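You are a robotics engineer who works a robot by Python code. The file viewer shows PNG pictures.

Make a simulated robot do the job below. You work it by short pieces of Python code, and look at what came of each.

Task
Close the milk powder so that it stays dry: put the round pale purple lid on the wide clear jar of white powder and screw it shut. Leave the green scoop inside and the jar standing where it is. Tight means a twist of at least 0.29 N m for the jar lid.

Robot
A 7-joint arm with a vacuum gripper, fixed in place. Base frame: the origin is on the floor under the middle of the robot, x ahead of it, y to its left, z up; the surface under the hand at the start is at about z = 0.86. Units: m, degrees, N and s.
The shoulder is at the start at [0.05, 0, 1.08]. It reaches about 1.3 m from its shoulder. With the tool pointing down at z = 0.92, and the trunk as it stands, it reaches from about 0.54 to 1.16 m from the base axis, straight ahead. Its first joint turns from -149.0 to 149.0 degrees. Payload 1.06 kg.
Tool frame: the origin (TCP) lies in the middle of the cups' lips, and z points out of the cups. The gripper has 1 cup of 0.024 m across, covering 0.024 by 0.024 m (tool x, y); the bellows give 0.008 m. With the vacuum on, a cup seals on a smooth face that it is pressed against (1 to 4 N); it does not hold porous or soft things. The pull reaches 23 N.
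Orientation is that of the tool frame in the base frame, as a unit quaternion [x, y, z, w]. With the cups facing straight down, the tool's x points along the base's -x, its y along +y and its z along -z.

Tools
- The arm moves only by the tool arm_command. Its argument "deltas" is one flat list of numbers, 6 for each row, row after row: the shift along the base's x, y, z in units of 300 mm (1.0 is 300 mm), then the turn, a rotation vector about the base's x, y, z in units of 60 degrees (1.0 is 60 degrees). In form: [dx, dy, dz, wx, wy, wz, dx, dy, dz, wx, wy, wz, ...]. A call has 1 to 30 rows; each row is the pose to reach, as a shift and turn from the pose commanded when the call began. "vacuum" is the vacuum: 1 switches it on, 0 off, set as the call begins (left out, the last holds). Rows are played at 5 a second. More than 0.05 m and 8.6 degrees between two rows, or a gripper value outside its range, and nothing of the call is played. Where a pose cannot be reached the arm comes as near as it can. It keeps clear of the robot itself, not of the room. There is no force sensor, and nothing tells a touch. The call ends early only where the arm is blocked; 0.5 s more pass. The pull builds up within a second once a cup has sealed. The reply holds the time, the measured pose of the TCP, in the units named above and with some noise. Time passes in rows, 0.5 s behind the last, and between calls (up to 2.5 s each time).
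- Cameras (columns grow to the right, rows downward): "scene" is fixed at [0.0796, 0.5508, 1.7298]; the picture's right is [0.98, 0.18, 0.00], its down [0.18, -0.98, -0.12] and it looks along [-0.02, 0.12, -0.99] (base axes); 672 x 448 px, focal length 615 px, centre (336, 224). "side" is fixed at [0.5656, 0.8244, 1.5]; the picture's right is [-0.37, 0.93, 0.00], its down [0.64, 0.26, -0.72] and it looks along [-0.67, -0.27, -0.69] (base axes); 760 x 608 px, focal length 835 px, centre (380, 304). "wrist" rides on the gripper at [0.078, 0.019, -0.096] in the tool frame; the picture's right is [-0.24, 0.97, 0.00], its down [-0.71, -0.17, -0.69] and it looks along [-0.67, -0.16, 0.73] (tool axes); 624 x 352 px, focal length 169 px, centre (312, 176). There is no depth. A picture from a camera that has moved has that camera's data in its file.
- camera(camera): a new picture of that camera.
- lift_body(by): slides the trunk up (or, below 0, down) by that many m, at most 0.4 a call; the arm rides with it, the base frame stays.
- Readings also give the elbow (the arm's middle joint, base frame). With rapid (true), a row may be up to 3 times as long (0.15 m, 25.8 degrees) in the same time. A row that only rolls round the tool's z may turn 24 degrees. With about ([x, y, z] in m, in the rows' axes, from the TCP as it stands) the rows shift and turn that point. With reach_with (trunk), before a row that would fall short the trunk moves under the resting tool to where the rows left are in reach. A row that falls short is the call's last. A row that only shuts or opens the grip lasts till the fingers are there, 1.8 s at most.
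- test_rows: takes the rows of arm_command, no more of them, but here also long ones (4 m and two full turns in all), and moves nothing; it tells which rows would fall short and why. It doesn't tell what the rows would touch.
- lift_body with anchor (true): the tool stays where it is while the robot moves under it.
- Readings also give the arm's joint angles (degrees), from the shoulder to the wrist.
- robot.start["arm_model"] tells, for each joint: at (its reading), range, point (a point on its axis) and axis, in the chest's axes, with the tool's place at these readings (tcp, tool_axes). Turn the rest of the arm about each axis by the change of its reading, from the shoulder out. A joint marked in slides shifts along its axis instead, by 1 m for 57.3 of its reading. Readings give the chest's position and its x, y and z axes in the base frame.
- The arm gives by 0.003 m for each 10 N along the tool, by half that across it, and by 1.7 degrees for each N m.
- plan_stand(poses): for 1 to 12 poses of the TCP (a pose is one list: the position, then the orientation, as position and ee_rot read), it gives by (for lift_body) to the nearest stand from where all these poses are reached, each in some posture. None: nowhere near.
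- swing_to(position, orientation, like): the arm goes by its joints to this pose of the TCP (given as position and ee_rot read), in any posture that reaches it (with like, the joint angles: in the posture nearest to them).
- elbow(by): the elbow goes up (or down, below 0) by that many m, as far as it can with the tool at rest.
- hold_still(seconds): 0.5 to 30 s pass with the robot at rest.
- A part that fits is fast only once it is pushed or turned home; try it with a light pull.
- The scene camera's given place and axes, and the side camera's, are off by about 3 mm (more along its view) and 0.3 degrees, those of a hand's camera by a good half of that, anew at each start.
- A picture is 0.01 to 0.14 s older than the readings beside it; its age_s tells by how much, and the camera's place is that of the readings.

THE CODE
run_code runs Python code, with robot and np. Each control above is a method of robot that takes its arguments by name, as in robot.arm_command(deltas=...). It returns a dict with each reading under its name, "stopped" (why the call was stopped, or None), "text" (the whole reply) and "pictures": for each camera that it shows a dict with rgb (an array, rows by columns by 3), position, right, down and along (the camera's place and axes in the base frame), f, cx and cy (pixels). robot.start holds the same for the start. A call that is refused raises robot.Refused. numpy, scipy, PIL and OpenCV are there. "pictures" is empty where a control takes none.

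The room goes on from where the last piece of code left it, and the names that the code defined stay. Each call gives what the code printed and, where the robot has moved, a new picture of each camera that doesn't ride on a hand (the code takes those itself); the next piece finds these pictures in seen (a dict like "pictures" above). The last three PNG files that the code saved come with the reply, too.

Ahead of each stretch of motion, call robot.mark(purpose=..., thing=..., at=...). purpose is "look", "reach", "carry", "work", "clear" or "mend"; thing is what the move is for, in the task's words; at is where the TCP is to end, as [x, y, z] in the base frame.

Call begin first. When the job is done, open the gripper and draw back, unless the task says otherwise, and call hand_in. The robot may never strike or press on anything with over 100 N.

Request:
begin()

```text
The code runs in /workdir/runs/start0.
time: 0.0
position: [0.2064, 0.6826, 1.1332]
ee_rot: [-0.001, 1.0, -0.001, 0.0]
joint angles: [-77.1, 109.4, 8.0, 7.0, 0.0, -109.4, 77.1]
elbow: [0.1844, 0.5927, 1.2942]
trunk travel left (down, up): [-0.575, 0.135]
chest position: [-0.0009, 0.001, 1.0797]
chest axes: [[1.0, 0.0, 0.0], [0.0, 1.0, -0.0002], [0.0, 0.0002, 1.0]]
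at 0 s; pictures: scene, side
```

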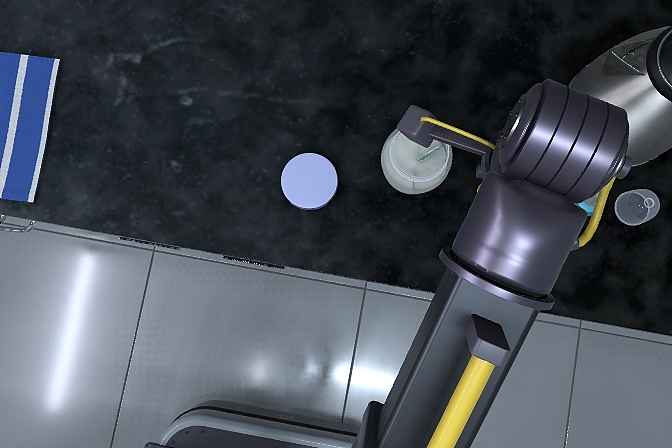

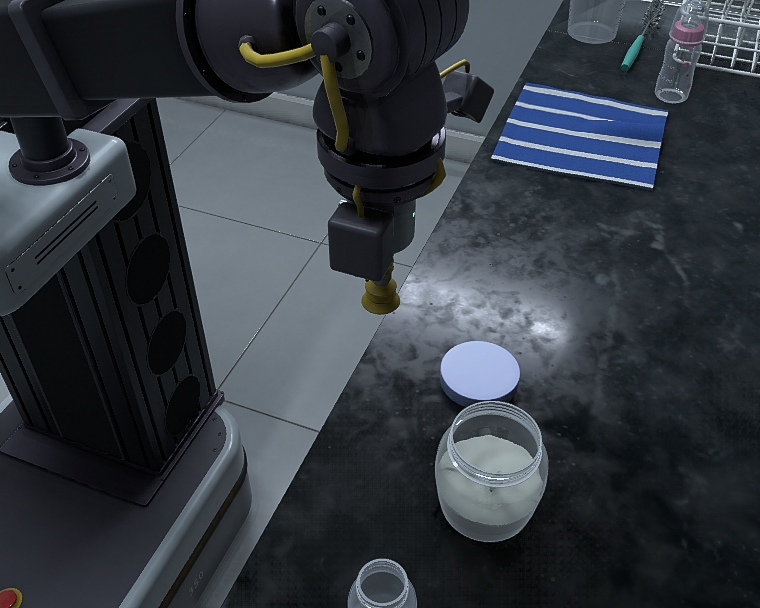

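```python
import pprint
from PIL import Image
s=robot.start
print(s.keys())
for k,v in s.items():
    if k not in('pictures',): pprint.pprint((k,v))
for k,p in s['pictures'].items():
    print(k,{a:b for a,b in p.items() if a!='rgb'})
def crop(p,box,sc,name):
    im=Image.fromarray(p['rgb']).crop(box)
    im=im.resize((im.width*sc,im.height*sc),Image.BICUBIC); im.save(name)
crop(s['pictures']['scene'],(265,100,475,230),6,'a.png')
crop(s['pictures']['side'],(410,325,570,555),5,'b.png')
w=robot.camera(camera='wrist')
print(w.keys(), {a:b for a,b in w['pictures']['wrist'].items() if a!='rgb'})
crop(w['pictures']['wrist'],(0,0,624,352),2,'c.png')
```

```text
dict_keys(['stopped', 'text', 'time', 'position', 'ee_rot', 'joint angles', 'elbow', 'trunk travel left (down, up)', 'chest position', 'chest axes', 'pictures', 'arm_model'])
('stopped', None)
('text',
 'time: 0.0\n'
 'position: [0.2064, 0.6826, 1.1332]\n'
 'ee_rot: [-0.001, 1.0, -0.001, 0.0]\n'
 'joint angles: [-77.1, 109.4, 8.0, 7.0, 0.0, -109.4, 77.1]\n'
 'elbow: [0.1844, 0.5927, 1.2942]\n'
 'trunk travel left (down, up): [-0.575, 0.135]\n'
 'chest position: [-0.0009, 0.001, 1.0797]\n'
 'chest axes: [[1.0, 0.0, 0.0], [0.0, 1.0, -0.0002], [0.0, 0.0002, 1.0]]')
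('time', 0.0)
('position', [0.2064, 0.6826, 1.1332])
('ee_rot', [-0.001, 1.0, -0.001, 0.0])
('joint angles', [-77.1, 109.4, 8.0, 7.0, 0.0, -109.4, 77.1])
('elbow', [0.1844, 0.5927, 1.2942])
('trunk travel left (down, up)', [-0.575, 0.135])
('chest position', [-0.0009, 0.001, 1.0797])
('chest axes', [[1.0, 0.0, 0.0], [0.0, 1.0, -0.0002], [0.0, 0.0002, 1.0]])
('arm_model',
 {'at': [-77.11, 109.37, 7.97, 7.03, 0.0, -109.37, 77.11],
  'axis': [[0.0, 0.0002, -1.0],
           [0.9748, -0.2231, -0.0001],
           [0.2105, 0.9195, 0.3319],
           [0.2105, 0.9195, 0.3319],
           [0.2105, 0.9195, 0.3319],
           [0.9748, -0.2232, 0.0],
           [0.0, 0.0002, -1.0]],
  'point': [[0.05, -0.0002, -0.1299],
            [0.05, -0.0002, 0.0001],
            [0.1551, 0.4587, 0.1657],
            [0.1851, 0.5899, 0.213],
            [0.1851, 0.5899, 0.213],
            [0.2062, 0.6819, 0.2462],
            [0.2062, 0.6819, 0.1812]],
  'range': [[-147.0, 147.0],
            [38.0, 138.0],
            [0.0, 18.0],
            [0.0, 18.0],
            [-164.0, 164.0],
            [-115.0, 115.0],
            [-172.0, 172.0]],
  'slides': [False, False, True, True, False, False, False],
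  'tcp': [0.2062, 0.6819, 0.0532],
  'tool_axes': [[-1.0, 0.0, 0.0], [0.0, 1.0, 0.0002], [0.0, 0.0002, -1.0]]})
scene {'position': array([0.0796, 0.5508, 1.7298]), 'right': array([0.9836, 0.1802, 0.    ]), 'down': array([ 0.1788, -0.976 , -0.1241]), 'along': array([-0.0224,  0.1221, -0.9923]), 'f': 615.4, 'cx': 336.0, 'cy': 224.0, 'age_s': 0.031}
wrist {'position': array([0.1283, 0.7008, 1.2279]), 'right': array([0.2358, 0.9719, 0.002 ]), 'down': array([ 0.7085, -0.1732,  0.6842]), 'along': array([ 0.6652, -0.1599, -0.7293]), 'f': 169.0, 'cx': 312.0, 'cy': 176.0, 'age_s': 0.037}
side {'position': array([0.5656, 0.8244, 1.5   ]), 'right': array([-0.3715,  0.9285,  0.    ]), 'down': array([ 0.6429,  0.2572, -0.7215]), 'along': array([-0.6699, -0.268 , -0.6924]), 'f': 835.2, 'cx': 380.0, 'cy': 304.0, 'age_s': 0.034}
dict_keys(['stopped', 'text', 'taken', 'pictures']) {'position': array([0.1283, 0.7008, 1.2279]), 'right': array([0.2358, 0.9719, 0.002 ]), 'down': array([ 0.7085, -0.1732,  0.6842]), 'along': array([ 0.6652, -0.1599, -0.7293]), 'f': 169.0, 'cx': 312.0, 'cy': 176.0, 'age_s': 0.037}
at 0 s; pictures: a.png, b.png, c.png
```

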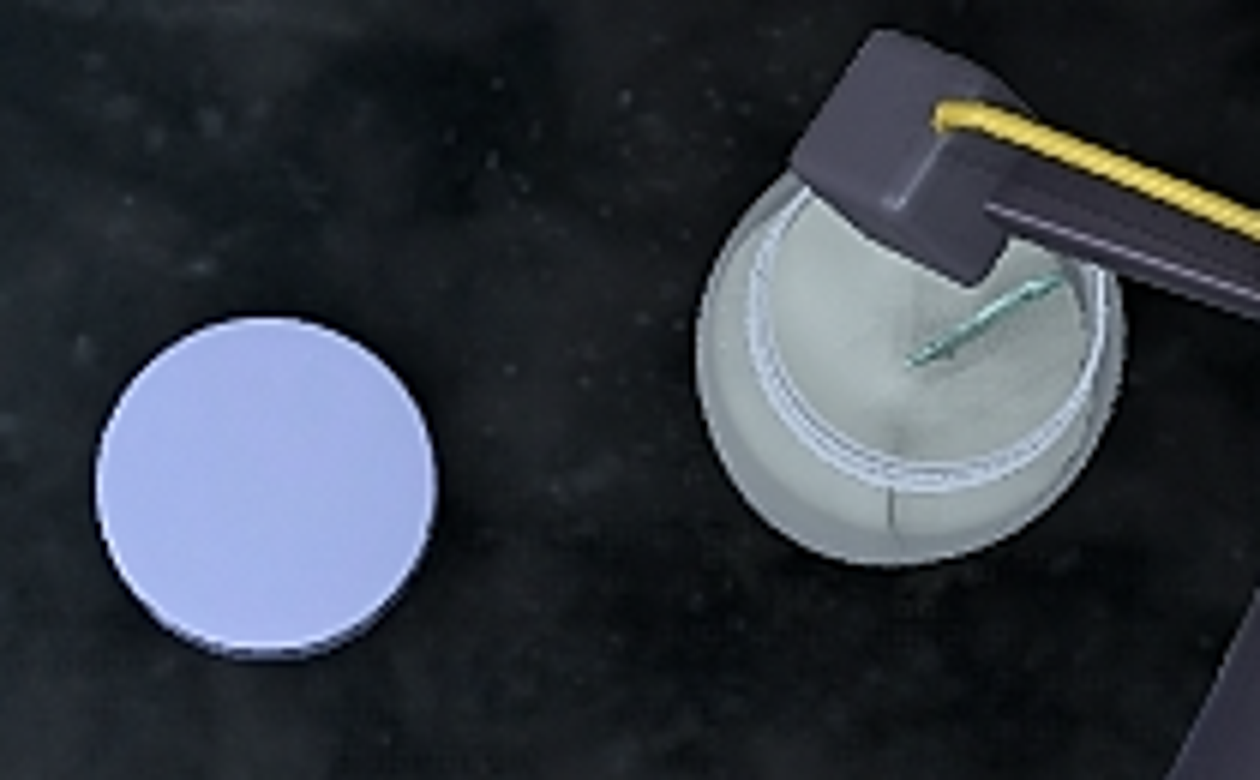

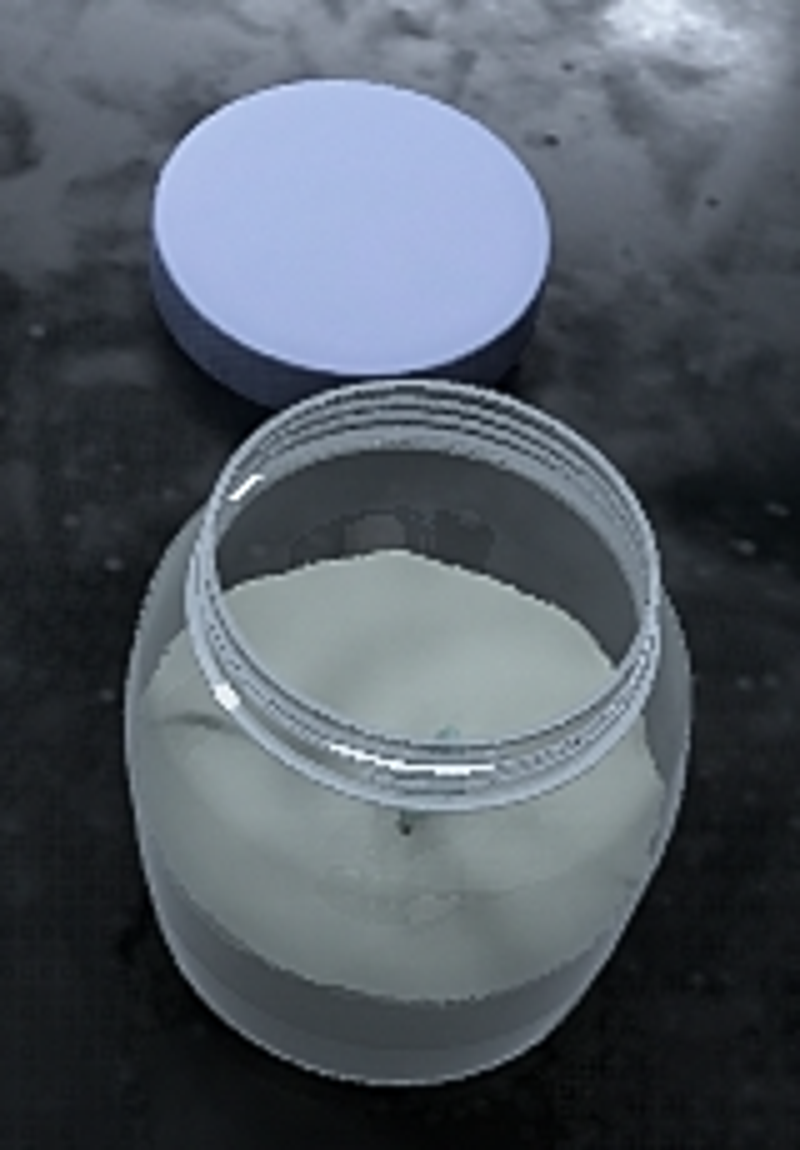

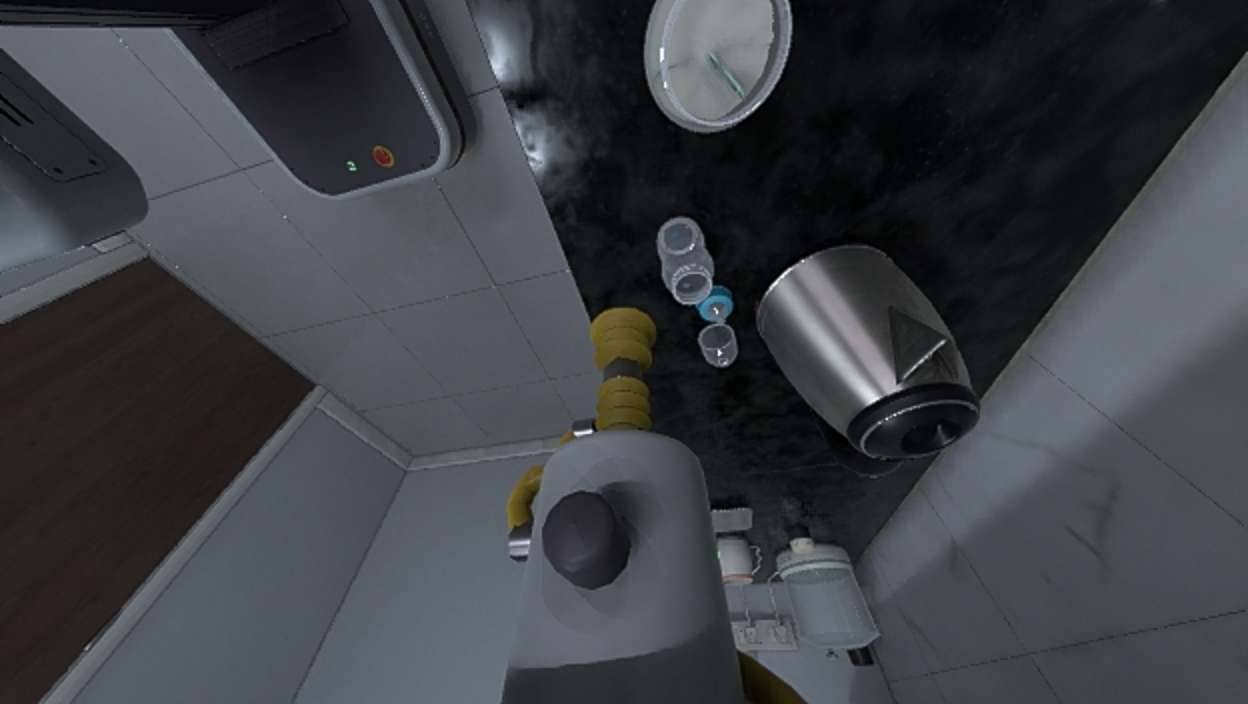

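```python
import cv2
from scipy.optimize import least_squares
from scipy.ndimage import map_coordinates, gaussian_filter
from scipy.spatial.transform import Rotation as Rot
def proj(p,X):
    X=np.atleast_2d(X)-p['position']
    z=X@p['along']
    return np.stack([p['cx']+p['f']*(X@p['right'])/z, p['cy']+p['f']*(X@p['down'])/z],-1)
def ray(p,uv):
    uv=np.atleast_2d(uv).astype(float)
    d=p['along']+((uv[:,0]-p['cx'])/p['f'])[:,None]*p['right']+((uv[:,1]-p['cy'])/p['f'])[:,None]*p['down']
    return d
def onz(p,uv,z):
    d=ray(p,uv); t=(z-p['position'][2])/d[:,2]
    return p['position']+t[:,None]*d
def tri(ps,uvs):
    A=np.zeros((3,3));b=np.zeros(3)
    for p,uv in zip(ps,uvs):
        d=ray(p,uv)[0];d/=np.linalg.norm(d);M=np.eye(3)-np.outer(d,d);A+=M;b+=M@p['position']
    X=np.linalg.solve(A,b)
    return X,[proj(p,X)[0]-uv for p,uv in zip(ps,uvs)]
def avgpic(cam,n=8):
    ps=[robot.camera(camera=cam)['pictures'][cam] for _ in range(n)]
    p=dict(ps[0]);p['rgbf']=np.mean([q['rgb'].astype(float) for q in ps],0);p['rgb']=p['rgbf'].round().astype(np.uint8)
    for k in('position','right','down','along'): p[k]=np.mean([q[k] for q in ps],0)
    return p
sc0=avgpic('scene');sd0=avgpic('side');wr0=avgpic('wrist')
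def fitc(P):
    A=np.c_[2*P[:,:2],np.ones(len(P))];b=(P[:,:2]**2).sum(1)
    c=np.linalg.lstsq(A,b,rcond=None)[0];r=np.sqrt(c[2]+c[0]**2+c[1]**2)
    return c[:2],r,np.std(np.linalg.norm(P[:,:2]-c[:2],axis=1))
def lidedge(p,c,rmax,thr=0.5,ch=2,n=90):
    im=p['rgb'][...,ch].astype(float);out=[]
    for a in np.linspace(0,2*np.pi,n,endpoint=False):
        rs=np.arange(3,rmax,0.1);u=c[0]+rs*np.cos(a);v=c[1]+rs*np.sin(a)
        g=map_coordinates(im,[v,u],order=1)
        gg=np.gradient(gaussian_filter(g,5))
        i=np.argmin(gg);out.append((u[i]+.5,v[i]+.5))
    return np.array(out)
e1=lidedge(sc0,(309,180),33);e2=lidedge(sd0,(480,370),45)
for z in(0.86,0.87,0.875,0.88,0.885,0.89):
    print(z,fitc(onz(sc0,e1,z)),fitc(onz(sd0,e2,z)))
crop(sd0,(425,390,560,550),7,'a.png')
crop(sc0,(372,115,462,205),10,'b.png')
crop(wr0,(310,0,410,80),10,'c.png')
print(robot.camera(camera='side')['text'])
```

```text
0.86 (array([0.01081745, 0.71263238]), np.float64(0.040728674865966645), np.float64(0.0003440769482139009)) (array([-0.00178845,  0.70781377]), np.float64(0.04030342453845003), np.float64(0.0001599720652110711))
0.87 (array([0.01160824, 0.71077181]), np.float64(0.04026042153340994), np.float64(0.0003401211313799837)) (array([0.00707699, 0.70963543]), np.float64(0.0396736835300299), np.float64(0.0001574725016921419))
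0.875 (array([0.01200363, 0.70984152]), np.float64(0.04002629486713835), np.float64(0.00033814322296301784)) (array([0.01150971, 0.71054626]), np.float64(0.039358813025829144), np.float64(0.0001562227199326845))
0.88 (array([0.01239902, 0.70891124]), np.float64(0.03979216820085556), np.float64(0.0003361653145460615)) (array([0.01594243, 0.71145709]), np.float64(0.039043942521616776), np.float64(0.0001549729381732258))
0.885 (array([0.01279442, 0.70798095]), np.float64(0.039558041534581714), np.float64(0.0003341874061291114)) (array([0.02037516, 0.71236792]), np.float64(0.03872907201741546), np.float64(0.0001537231564137582))
0.89 (array([0.01318981, 0.70705067]), np.float64(0.03932391486830357), np.float64(0.00033220949771214594)) (array([0.02480788, 0.71327875]), np.float64(0.03841420151319656), np.float64(0.00015247337465427267))
taken
at 0 s; pictures: a.png, b.png, c.png
```

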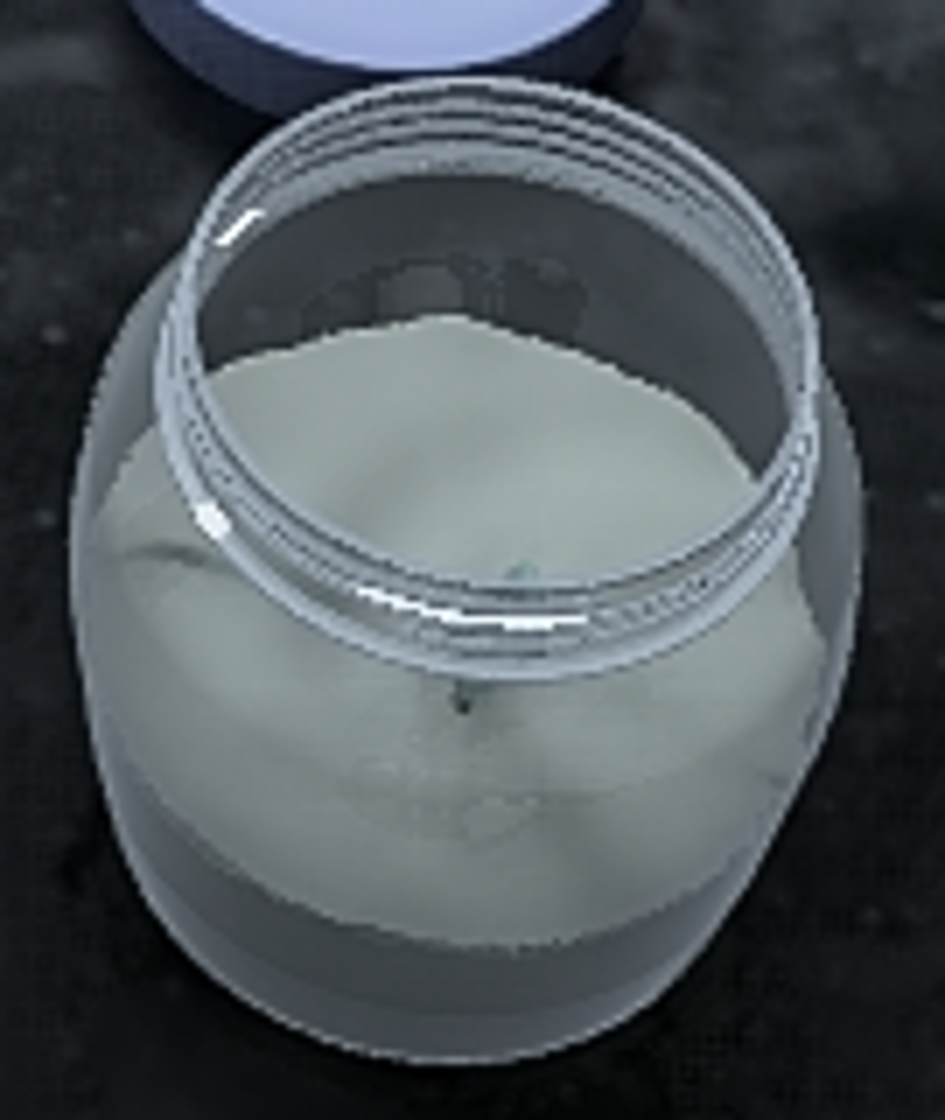

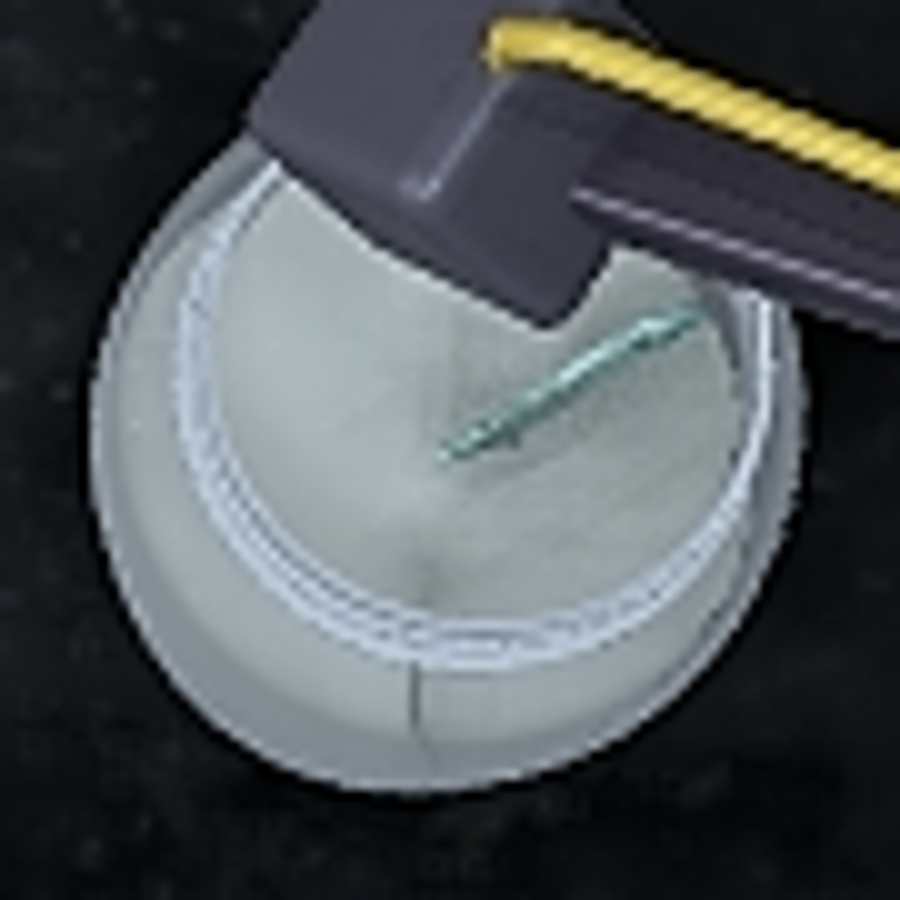

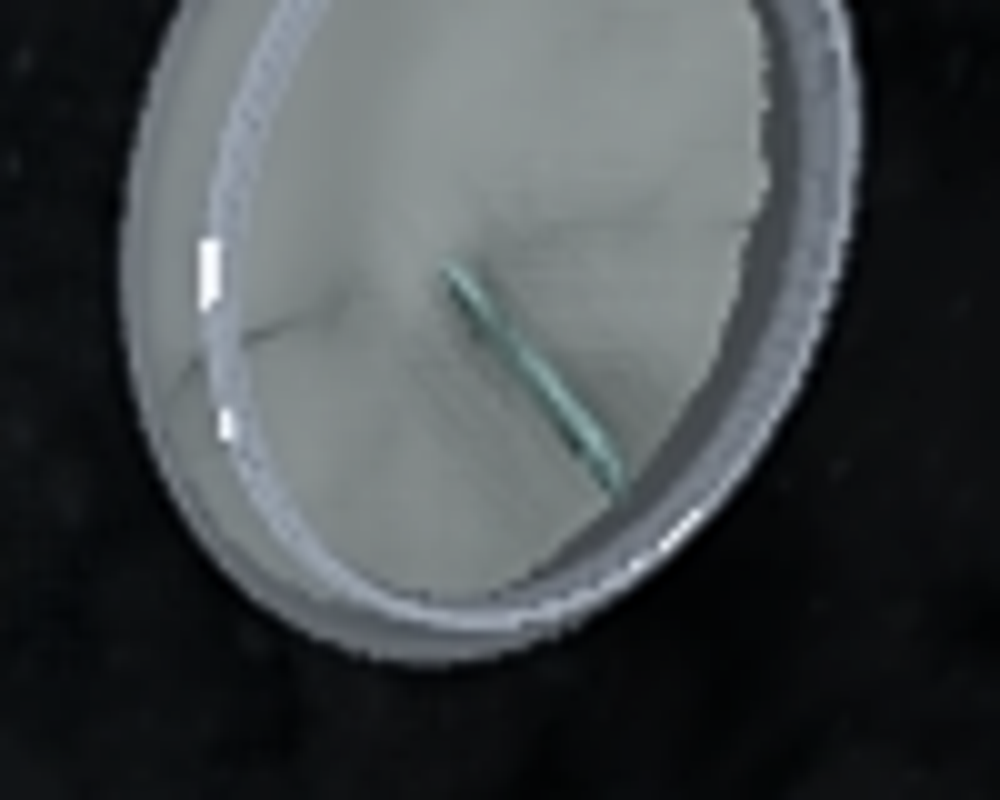

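```python
def circ(c,r,n=120):
    a=np.linspace(0,2*np.pi,n);return np.c_[c[0]+r*np.cos(a),c[1]+r*np.sin(a),np.full(n,c[2])]
def over(p,box,sc,name,curves=(),pts=(),gamma=1):
    rgb=p['rgb']
    if gamma!=1: rgb=(255*(rgb/255.)**gamma).astype(np.uint8)
    im=Image.fromarray(rgb).crop(box);im=np.array(im.resize((im.width*sc,im.height*sc),Image.BICUBIC))
    cols=[(255,0,0),(0,255,0),(255,255,0),(0,255,255),(255,0,255),(255,128,0)]
    for i,C in enumerate(curves):
        uv=(proj(p,C)-box[:2])*sc
        for q in uv: cv2.circle(im,(int(q[0]),int(q[1])),1,cols[i%6],-1)
    for X in pts:
        q=((proj(p,X)-box[:2])*sc)[0];cv2.drawMarker(im,(int(q[0]),int(q[1])),(255,0,0),cv2.MARKER_CROSS,12,1)
    Image.fromarray(im).save(name)
so=np.array([(465,76),(300,128),(640,112),(760,208),(812,320),(215,210)])/7+(425,390)
si=np.array([(515,582),(400,561),(300,505),(230,420),(195,320),(650,562),(750,490),(795,400)])/7+(425,390)
ci=np.array([(480,620),(380,598),(290,535),(235,450),(218,350),(245,230),(600,600),(700,530),(750,430)])/10+(372,115)
wi=np.array([(480,600),(400,590),(300,510),(245,380),(242,230),(280,90)])/10+(310,0)
def res(x):
    c=x[:3];o=[]
    for p,uv,r in((sd0,so,x[3]),(sd0,si,x[4]),(sc0,ci,x[4])):
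        o+=list(np.linalg.norm(onz(p,uv,c[2])[:,:2]-c[:2],axis=1)-r)
    return np.array(o)*1000
r=least_squares(res,[.15,.74,.97,.037,.035]);print(r.x,r.fun.round(2))
J=r.x[:3]
over(sd0,(425,390,560,550),7,'a.png',[circ(J,r.x[3]),circ(J,r.x[4]),circ([J[0],J[1],.86],.042)])
over(wr0,(310,0,410,80),10,'b.png',[circ(J,r.x[3]),circ(J,r.x[4])])
T=np.array(s['position'])
over(sd0,(340,240,420,330),10,'c.png',[circ(T,.012)],[T],gamma=.6)
```

```text
[0.15169714 0.75878732 0.96130763 0.03596549 0.03497721] [ 0.46 -0.89  0.85  0.28  0.03 -0.74  0.28  0.37  0.01 -0.75 -0.45  0.31
 -0.4  -0.74  0.33  0.48  0.36  0.16 -0.4  -0.35  0.42  0.52 -0.16]
at 0 s; pictures: a.png, b.png, c.png
```

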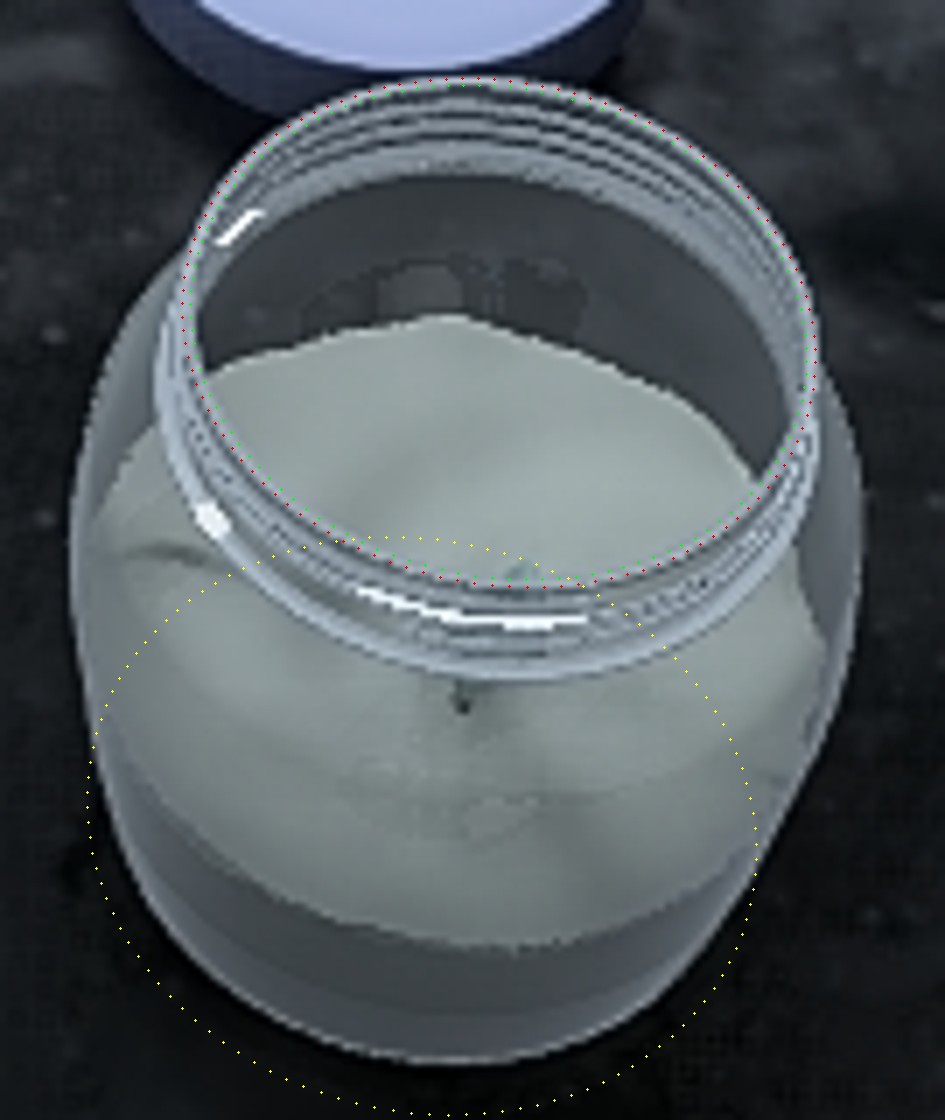

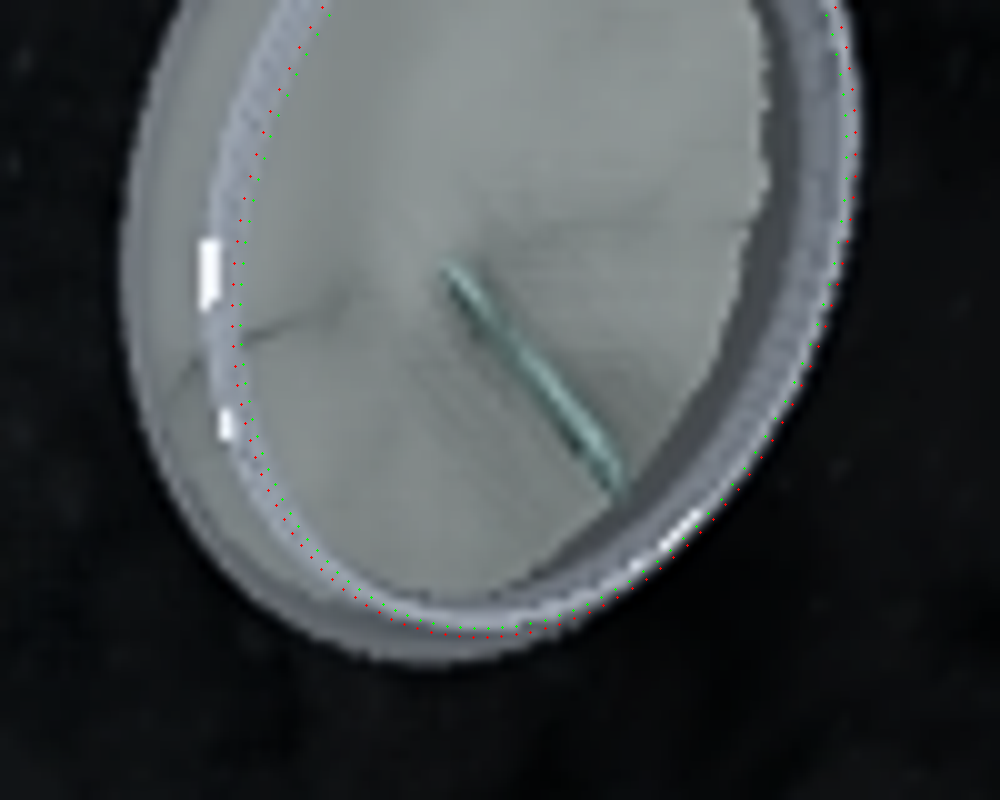

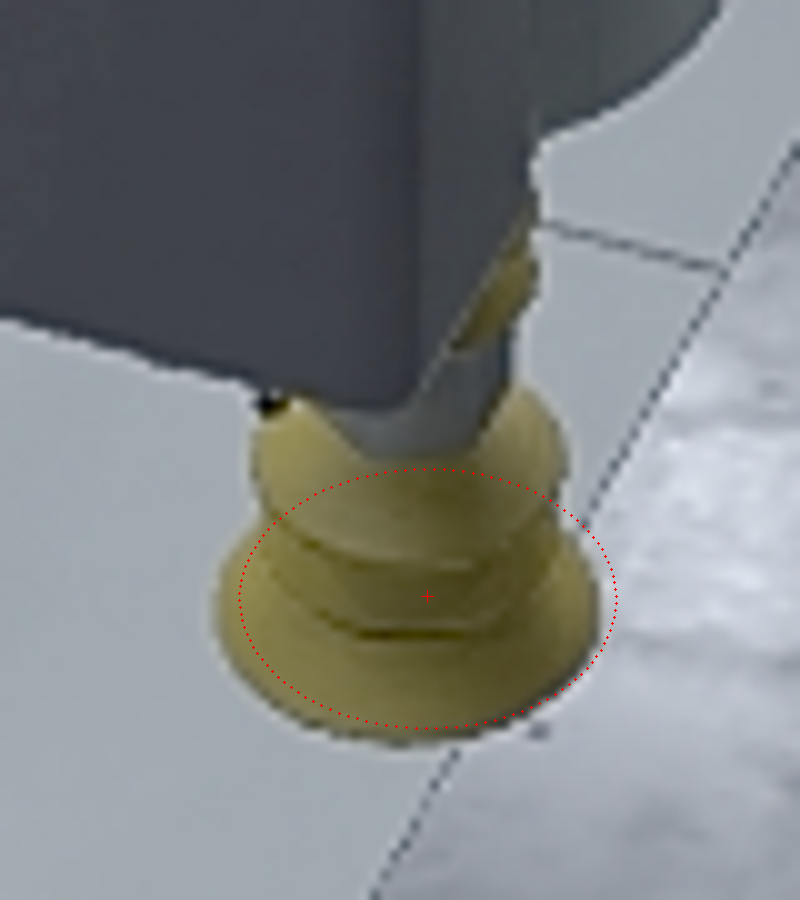

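```python
R0=Rot.from_quat([0,1,0,0])
cmd={'p':np.array([0.2060,0.6827,1.1331]),'yaw':0.0}   # commanded pose; yaw anticlockwise from above
log=[]
def yaw_of(q):
    M=(Rot.from_quat(q)*R0.inv()).as_matrix()
    return np.degrees(np.arctan2(M[1,0],M[0,0])), np.degrees([M[0,2],M[1,2]])
def rows(path):
    d=[]
    for p,y in path:
        d+=list((np.array(p)-cmd['p'])/0.3)+[0,0,(y-cmd['yaw'])/60]
    return [float(v) for v in d]
def report(r):
    y,t=yaw_of(r['ee_rot']);dy=(y-cmd['yaw']+180)%360-180
    print('t',r['time'],'stopped',r['stopped'],'pos',r['position'],'err mm',((np.array(r['position'])-cmd['p'])*1000).round(1),'yawcmd',round(cmd['yaw'],1),'yaw err',round(dy,2),'tilt',t.round(2),'j',r['joint angles'],'chest',r['chest position'])
def go(path,**kw):
    r=robot.arm_command(deltas=rows(path),**kw)
    cmd['p']=np.array(path[-1][0],float);cmd['yaw']=float(path[-1][1])
    log.append((cmd['p'].copy(),cmd['yaw'],r));report(r)
    if r['stopped']: print(r['text'])
    return r
def bez(P,t):
    P=[np.array(p,float) for p in P]
    while len(P)>1: P=[a*(1-t)+b*t for a,b in zip(P[:-1],P[1:])]
    return P[0]
def ease(n,k=2):
    w=np.minimum(np.minimum(np.arange(1,n+1),np.arange(n,0,-1)),k+1).astype(float)
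    return np.cumsum(w)/w.sum()
L=np.array([0.0122,0.7098,0.876])
H=L+[0,0,0.035]
n=17
path=[(bez([cmd['p'],[0.09,0.69,1.10],[H[0],H[1],1.02],H],t),125*t) for t in ease(n)]
print(robot.test_rows(deltas=rows(path))['text'])
robot.mark(purpose='reach',thing='round pale purple lid',at=[float(v) for v in H])
r=go(path,vacuum=0)
print(r['text'],r['pictures'].keys())
sc1=avgpic('scene');sd1=avgpic('side');wr1=avgpic('wrist');r1=r
over(wr1,(0,0,624,352),2,'a.png',[circ(L,.0395),circ(J,.036),circ(r['position'],.012)])
```

```text
every row is in reach
t 4.0 stopped None pos [0.0121, 0.7096, 0.9084] err mm [-0.1 -0.2 -2.6] yawcmd 125.0 yaw err -0.18 tilt [-0.15  0.21] j [-93.1, 91.8, 7.0, 6.2, -0.1, -92.0, -31.7] chest [-0.001, 0.001, 1.0797]
time: 4.0
position: [0.0121, 0.7096, 0.9084]
ee_rot: [0.886, -0.463, 0.002, 0.001]
joint angles: [-93.1, 91.8, 7.0, 6.2, -0.1, -92.0, -31.7]
elbow: [0.0171, 0.6083, 1.0974]
joints allow a turn about the tool's z of: [200.0, -140.0]
trunk travel left (down, up): [-0.575, 0.135]
chest position: [-0.001, 0.001, 1.0797]
chest axes: [[1.0, 0.0, 0.0], [0.0, 1.0, -0.0002], [0.0, 0.0002, 1.0]] dict_keys([])
at 4 s; pictures: scene, side, a.png
```

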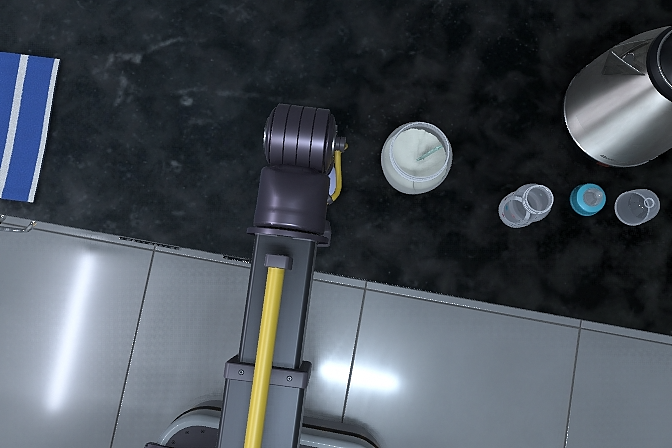

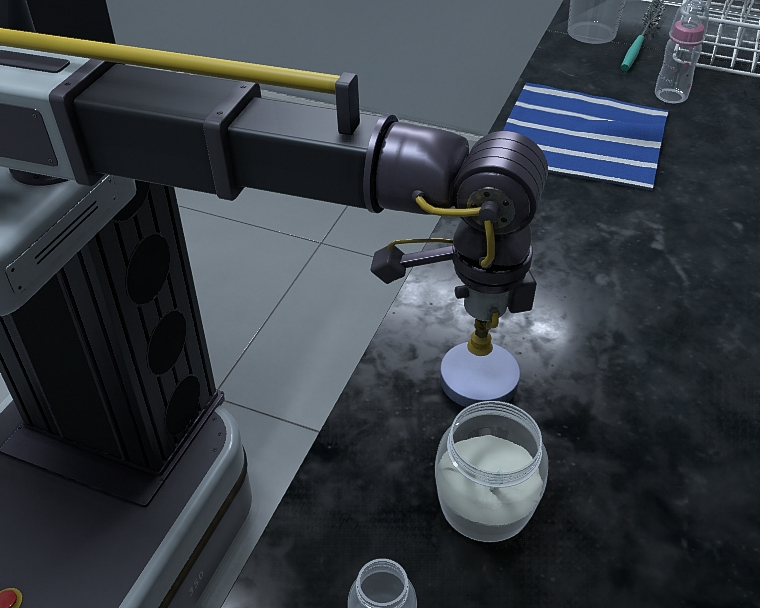

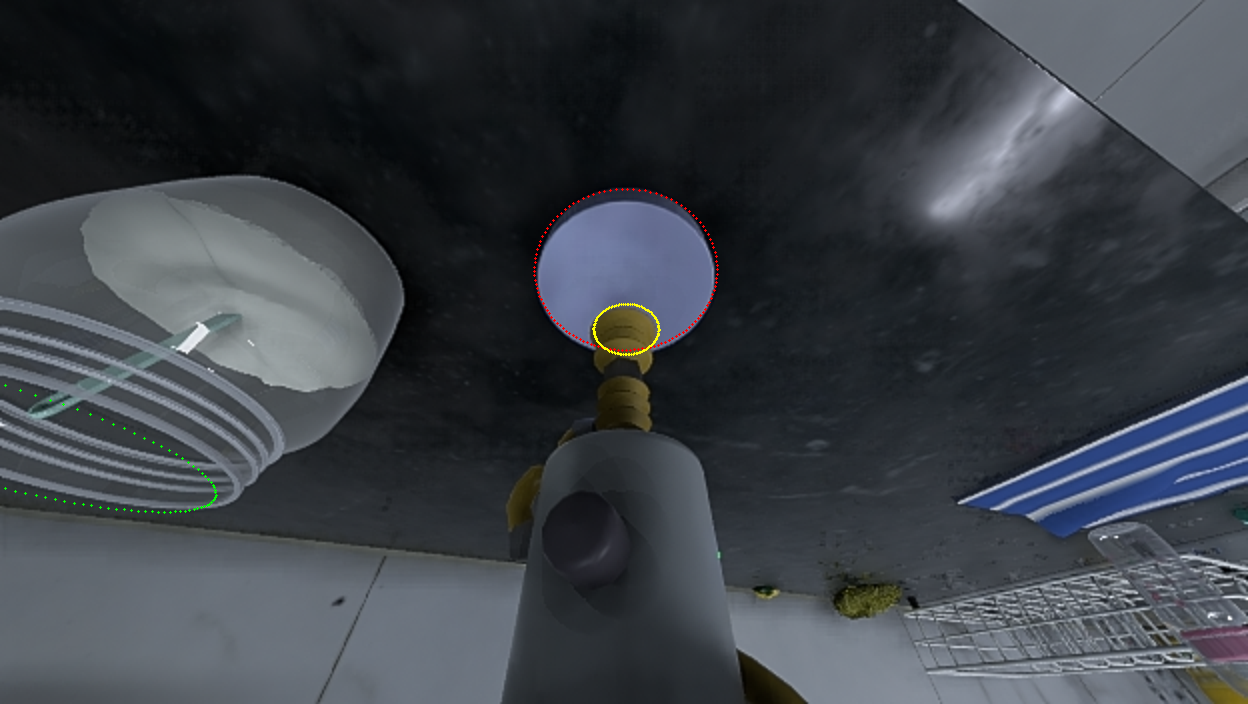

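```python
def toolpose(w):
    # tool pose from the wrist camera's given place
    Rc=np.c_[w['right'],w['down'],w['along']]
    Rt=Rc@Rct.T
    return w['position']-Rt@pct,Rt
w=s['pictures']['wrist'];Rt=Rot.from_quat(s['ee_rot']).as_matrix()
Rct=Rt.T@np.c_[w['right'],w['down'],w['along']];pct=Rt.T@(w['position']-np.array(s['position']))
print(pct,Rct.T)
print(toolpose(wr1))
for i in range(3):
    q=robot.camera(camera='wrist');print(q['text'],q['pictures']['wrist']['position'])
T1=toolpose(wr1)[0]
over(wr1,(255,85,370,195),9,'a.png',[circ(L,.0395),circ(T1,.012)],gamma=.7)
over(sd1,(435,315,530,415),10,'b.png',[circ(L,.0395),circ(T1,.012)],gamma=.7)
over(sc1,(372,112,462,202),11,'c.png',[circ(J,.036)])
```

```text
[ 0.07806363  0.01816673 -0.09473637] [[-0.23774332  0.97142051 -0.00394332]
 [-0.70815082 -0.1759847  -0.68385082]
 [-0.66488033 -0.15977116  0.72961967]]
(array([0.01232555, 0.71007923, 0.91006206]), array([[ 5.73141092e-01, -8.19543293e-01,  6.10757180e-03],
       [-8.19519068e-01, -5.73120857e-01,  9.80262347e-04],
       [ 2.52733434e-03, -5.52470143e-03, -1.00004900e+00]]))
taken [0.0416 0.6356 1.0049]
taken [0.0416 0.6356 1.0049]
taken [0.0416 0.6356 1.0049]
at 4 s; pictures: a.png, b.png, c.png
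```

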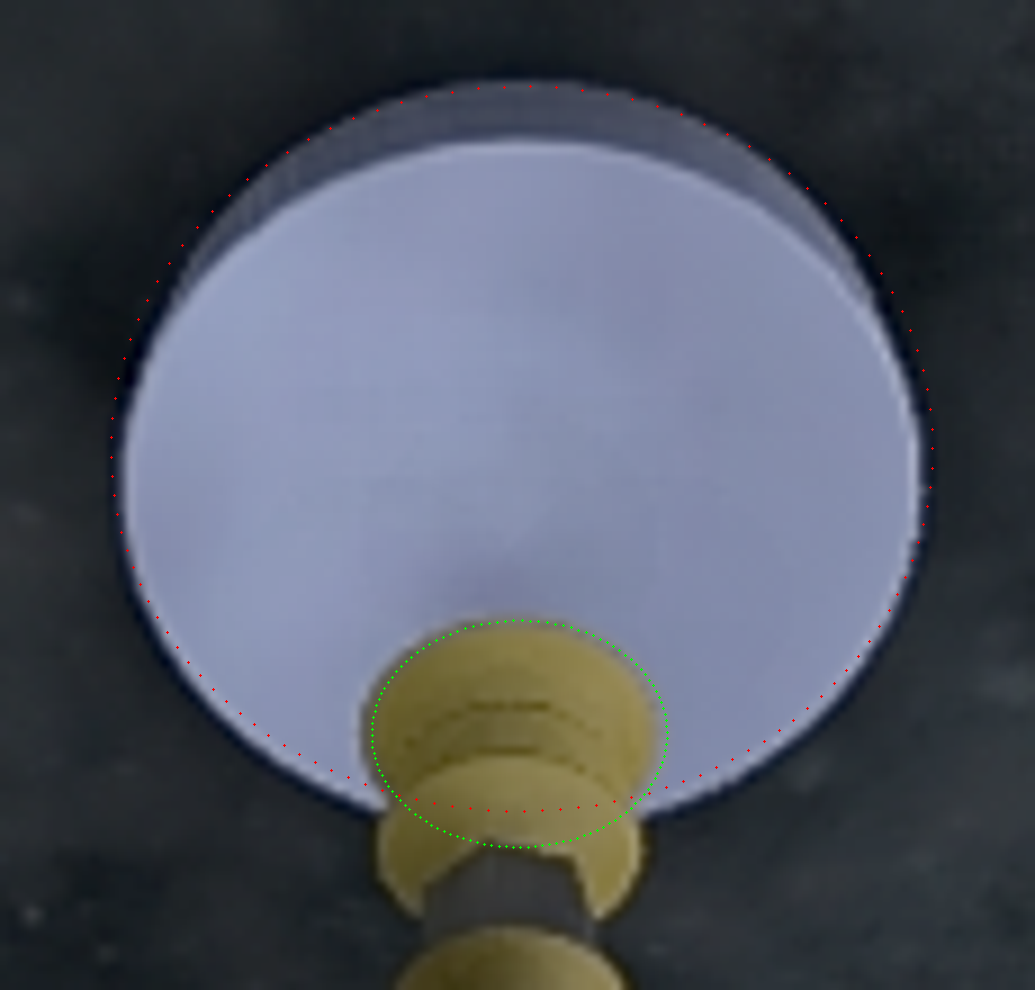

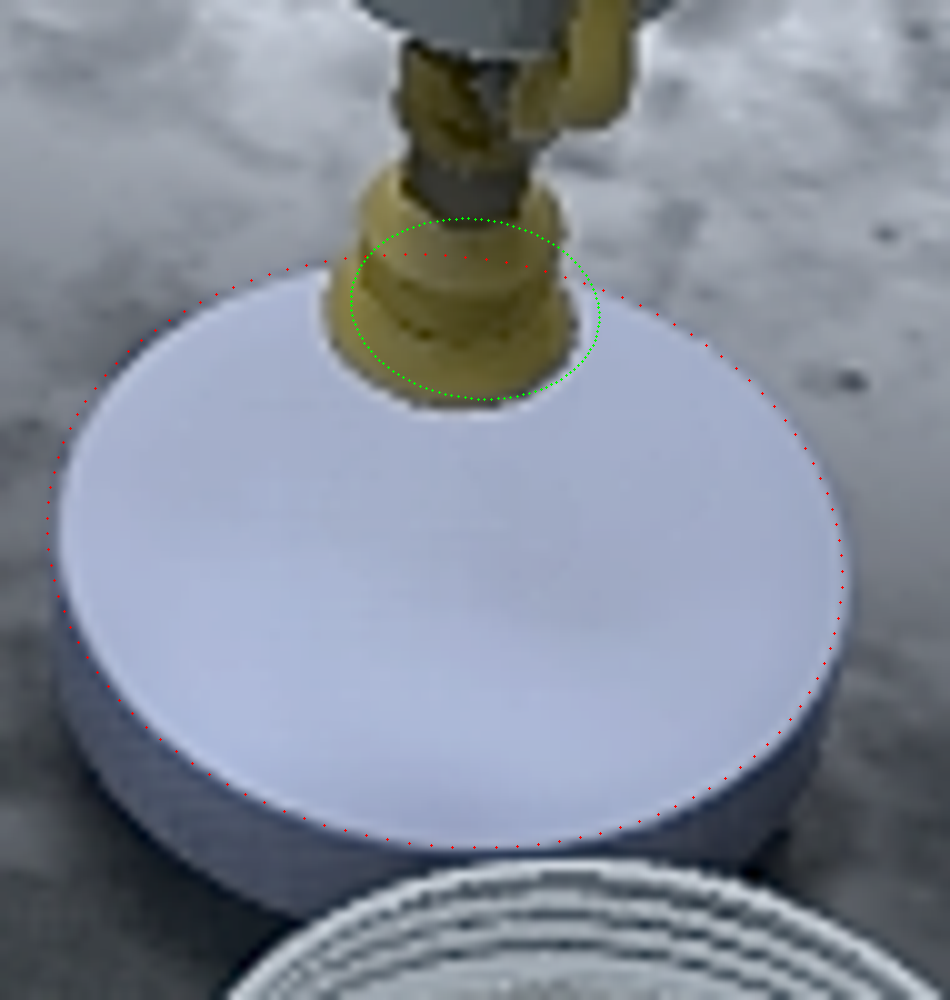

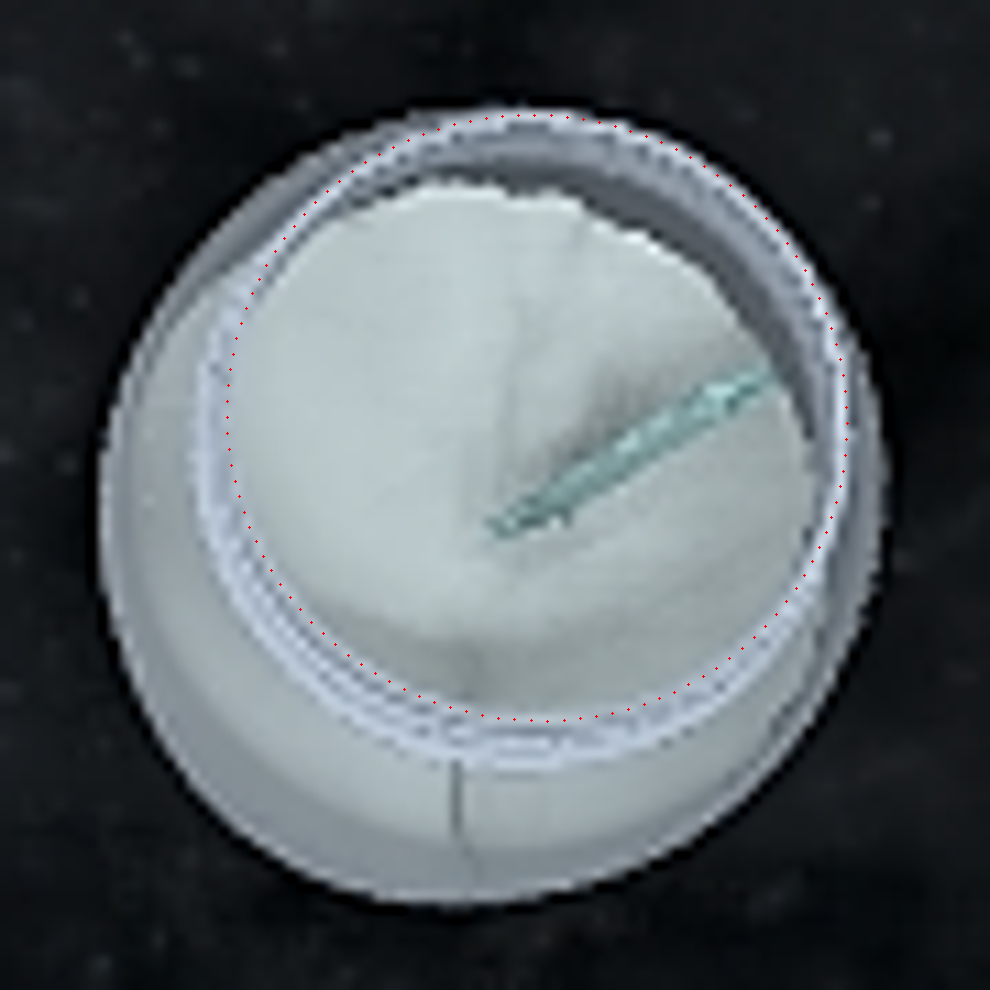

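```python
over(wr1,(0,135,160,270),8,'a.png',[circ(J,.036)],gamma=.7)
over(wr1,(0,75,215,270),6,'b.png',[],gamma=.7)
```

```text
at 4 s; pictures: a.png, b.png
```

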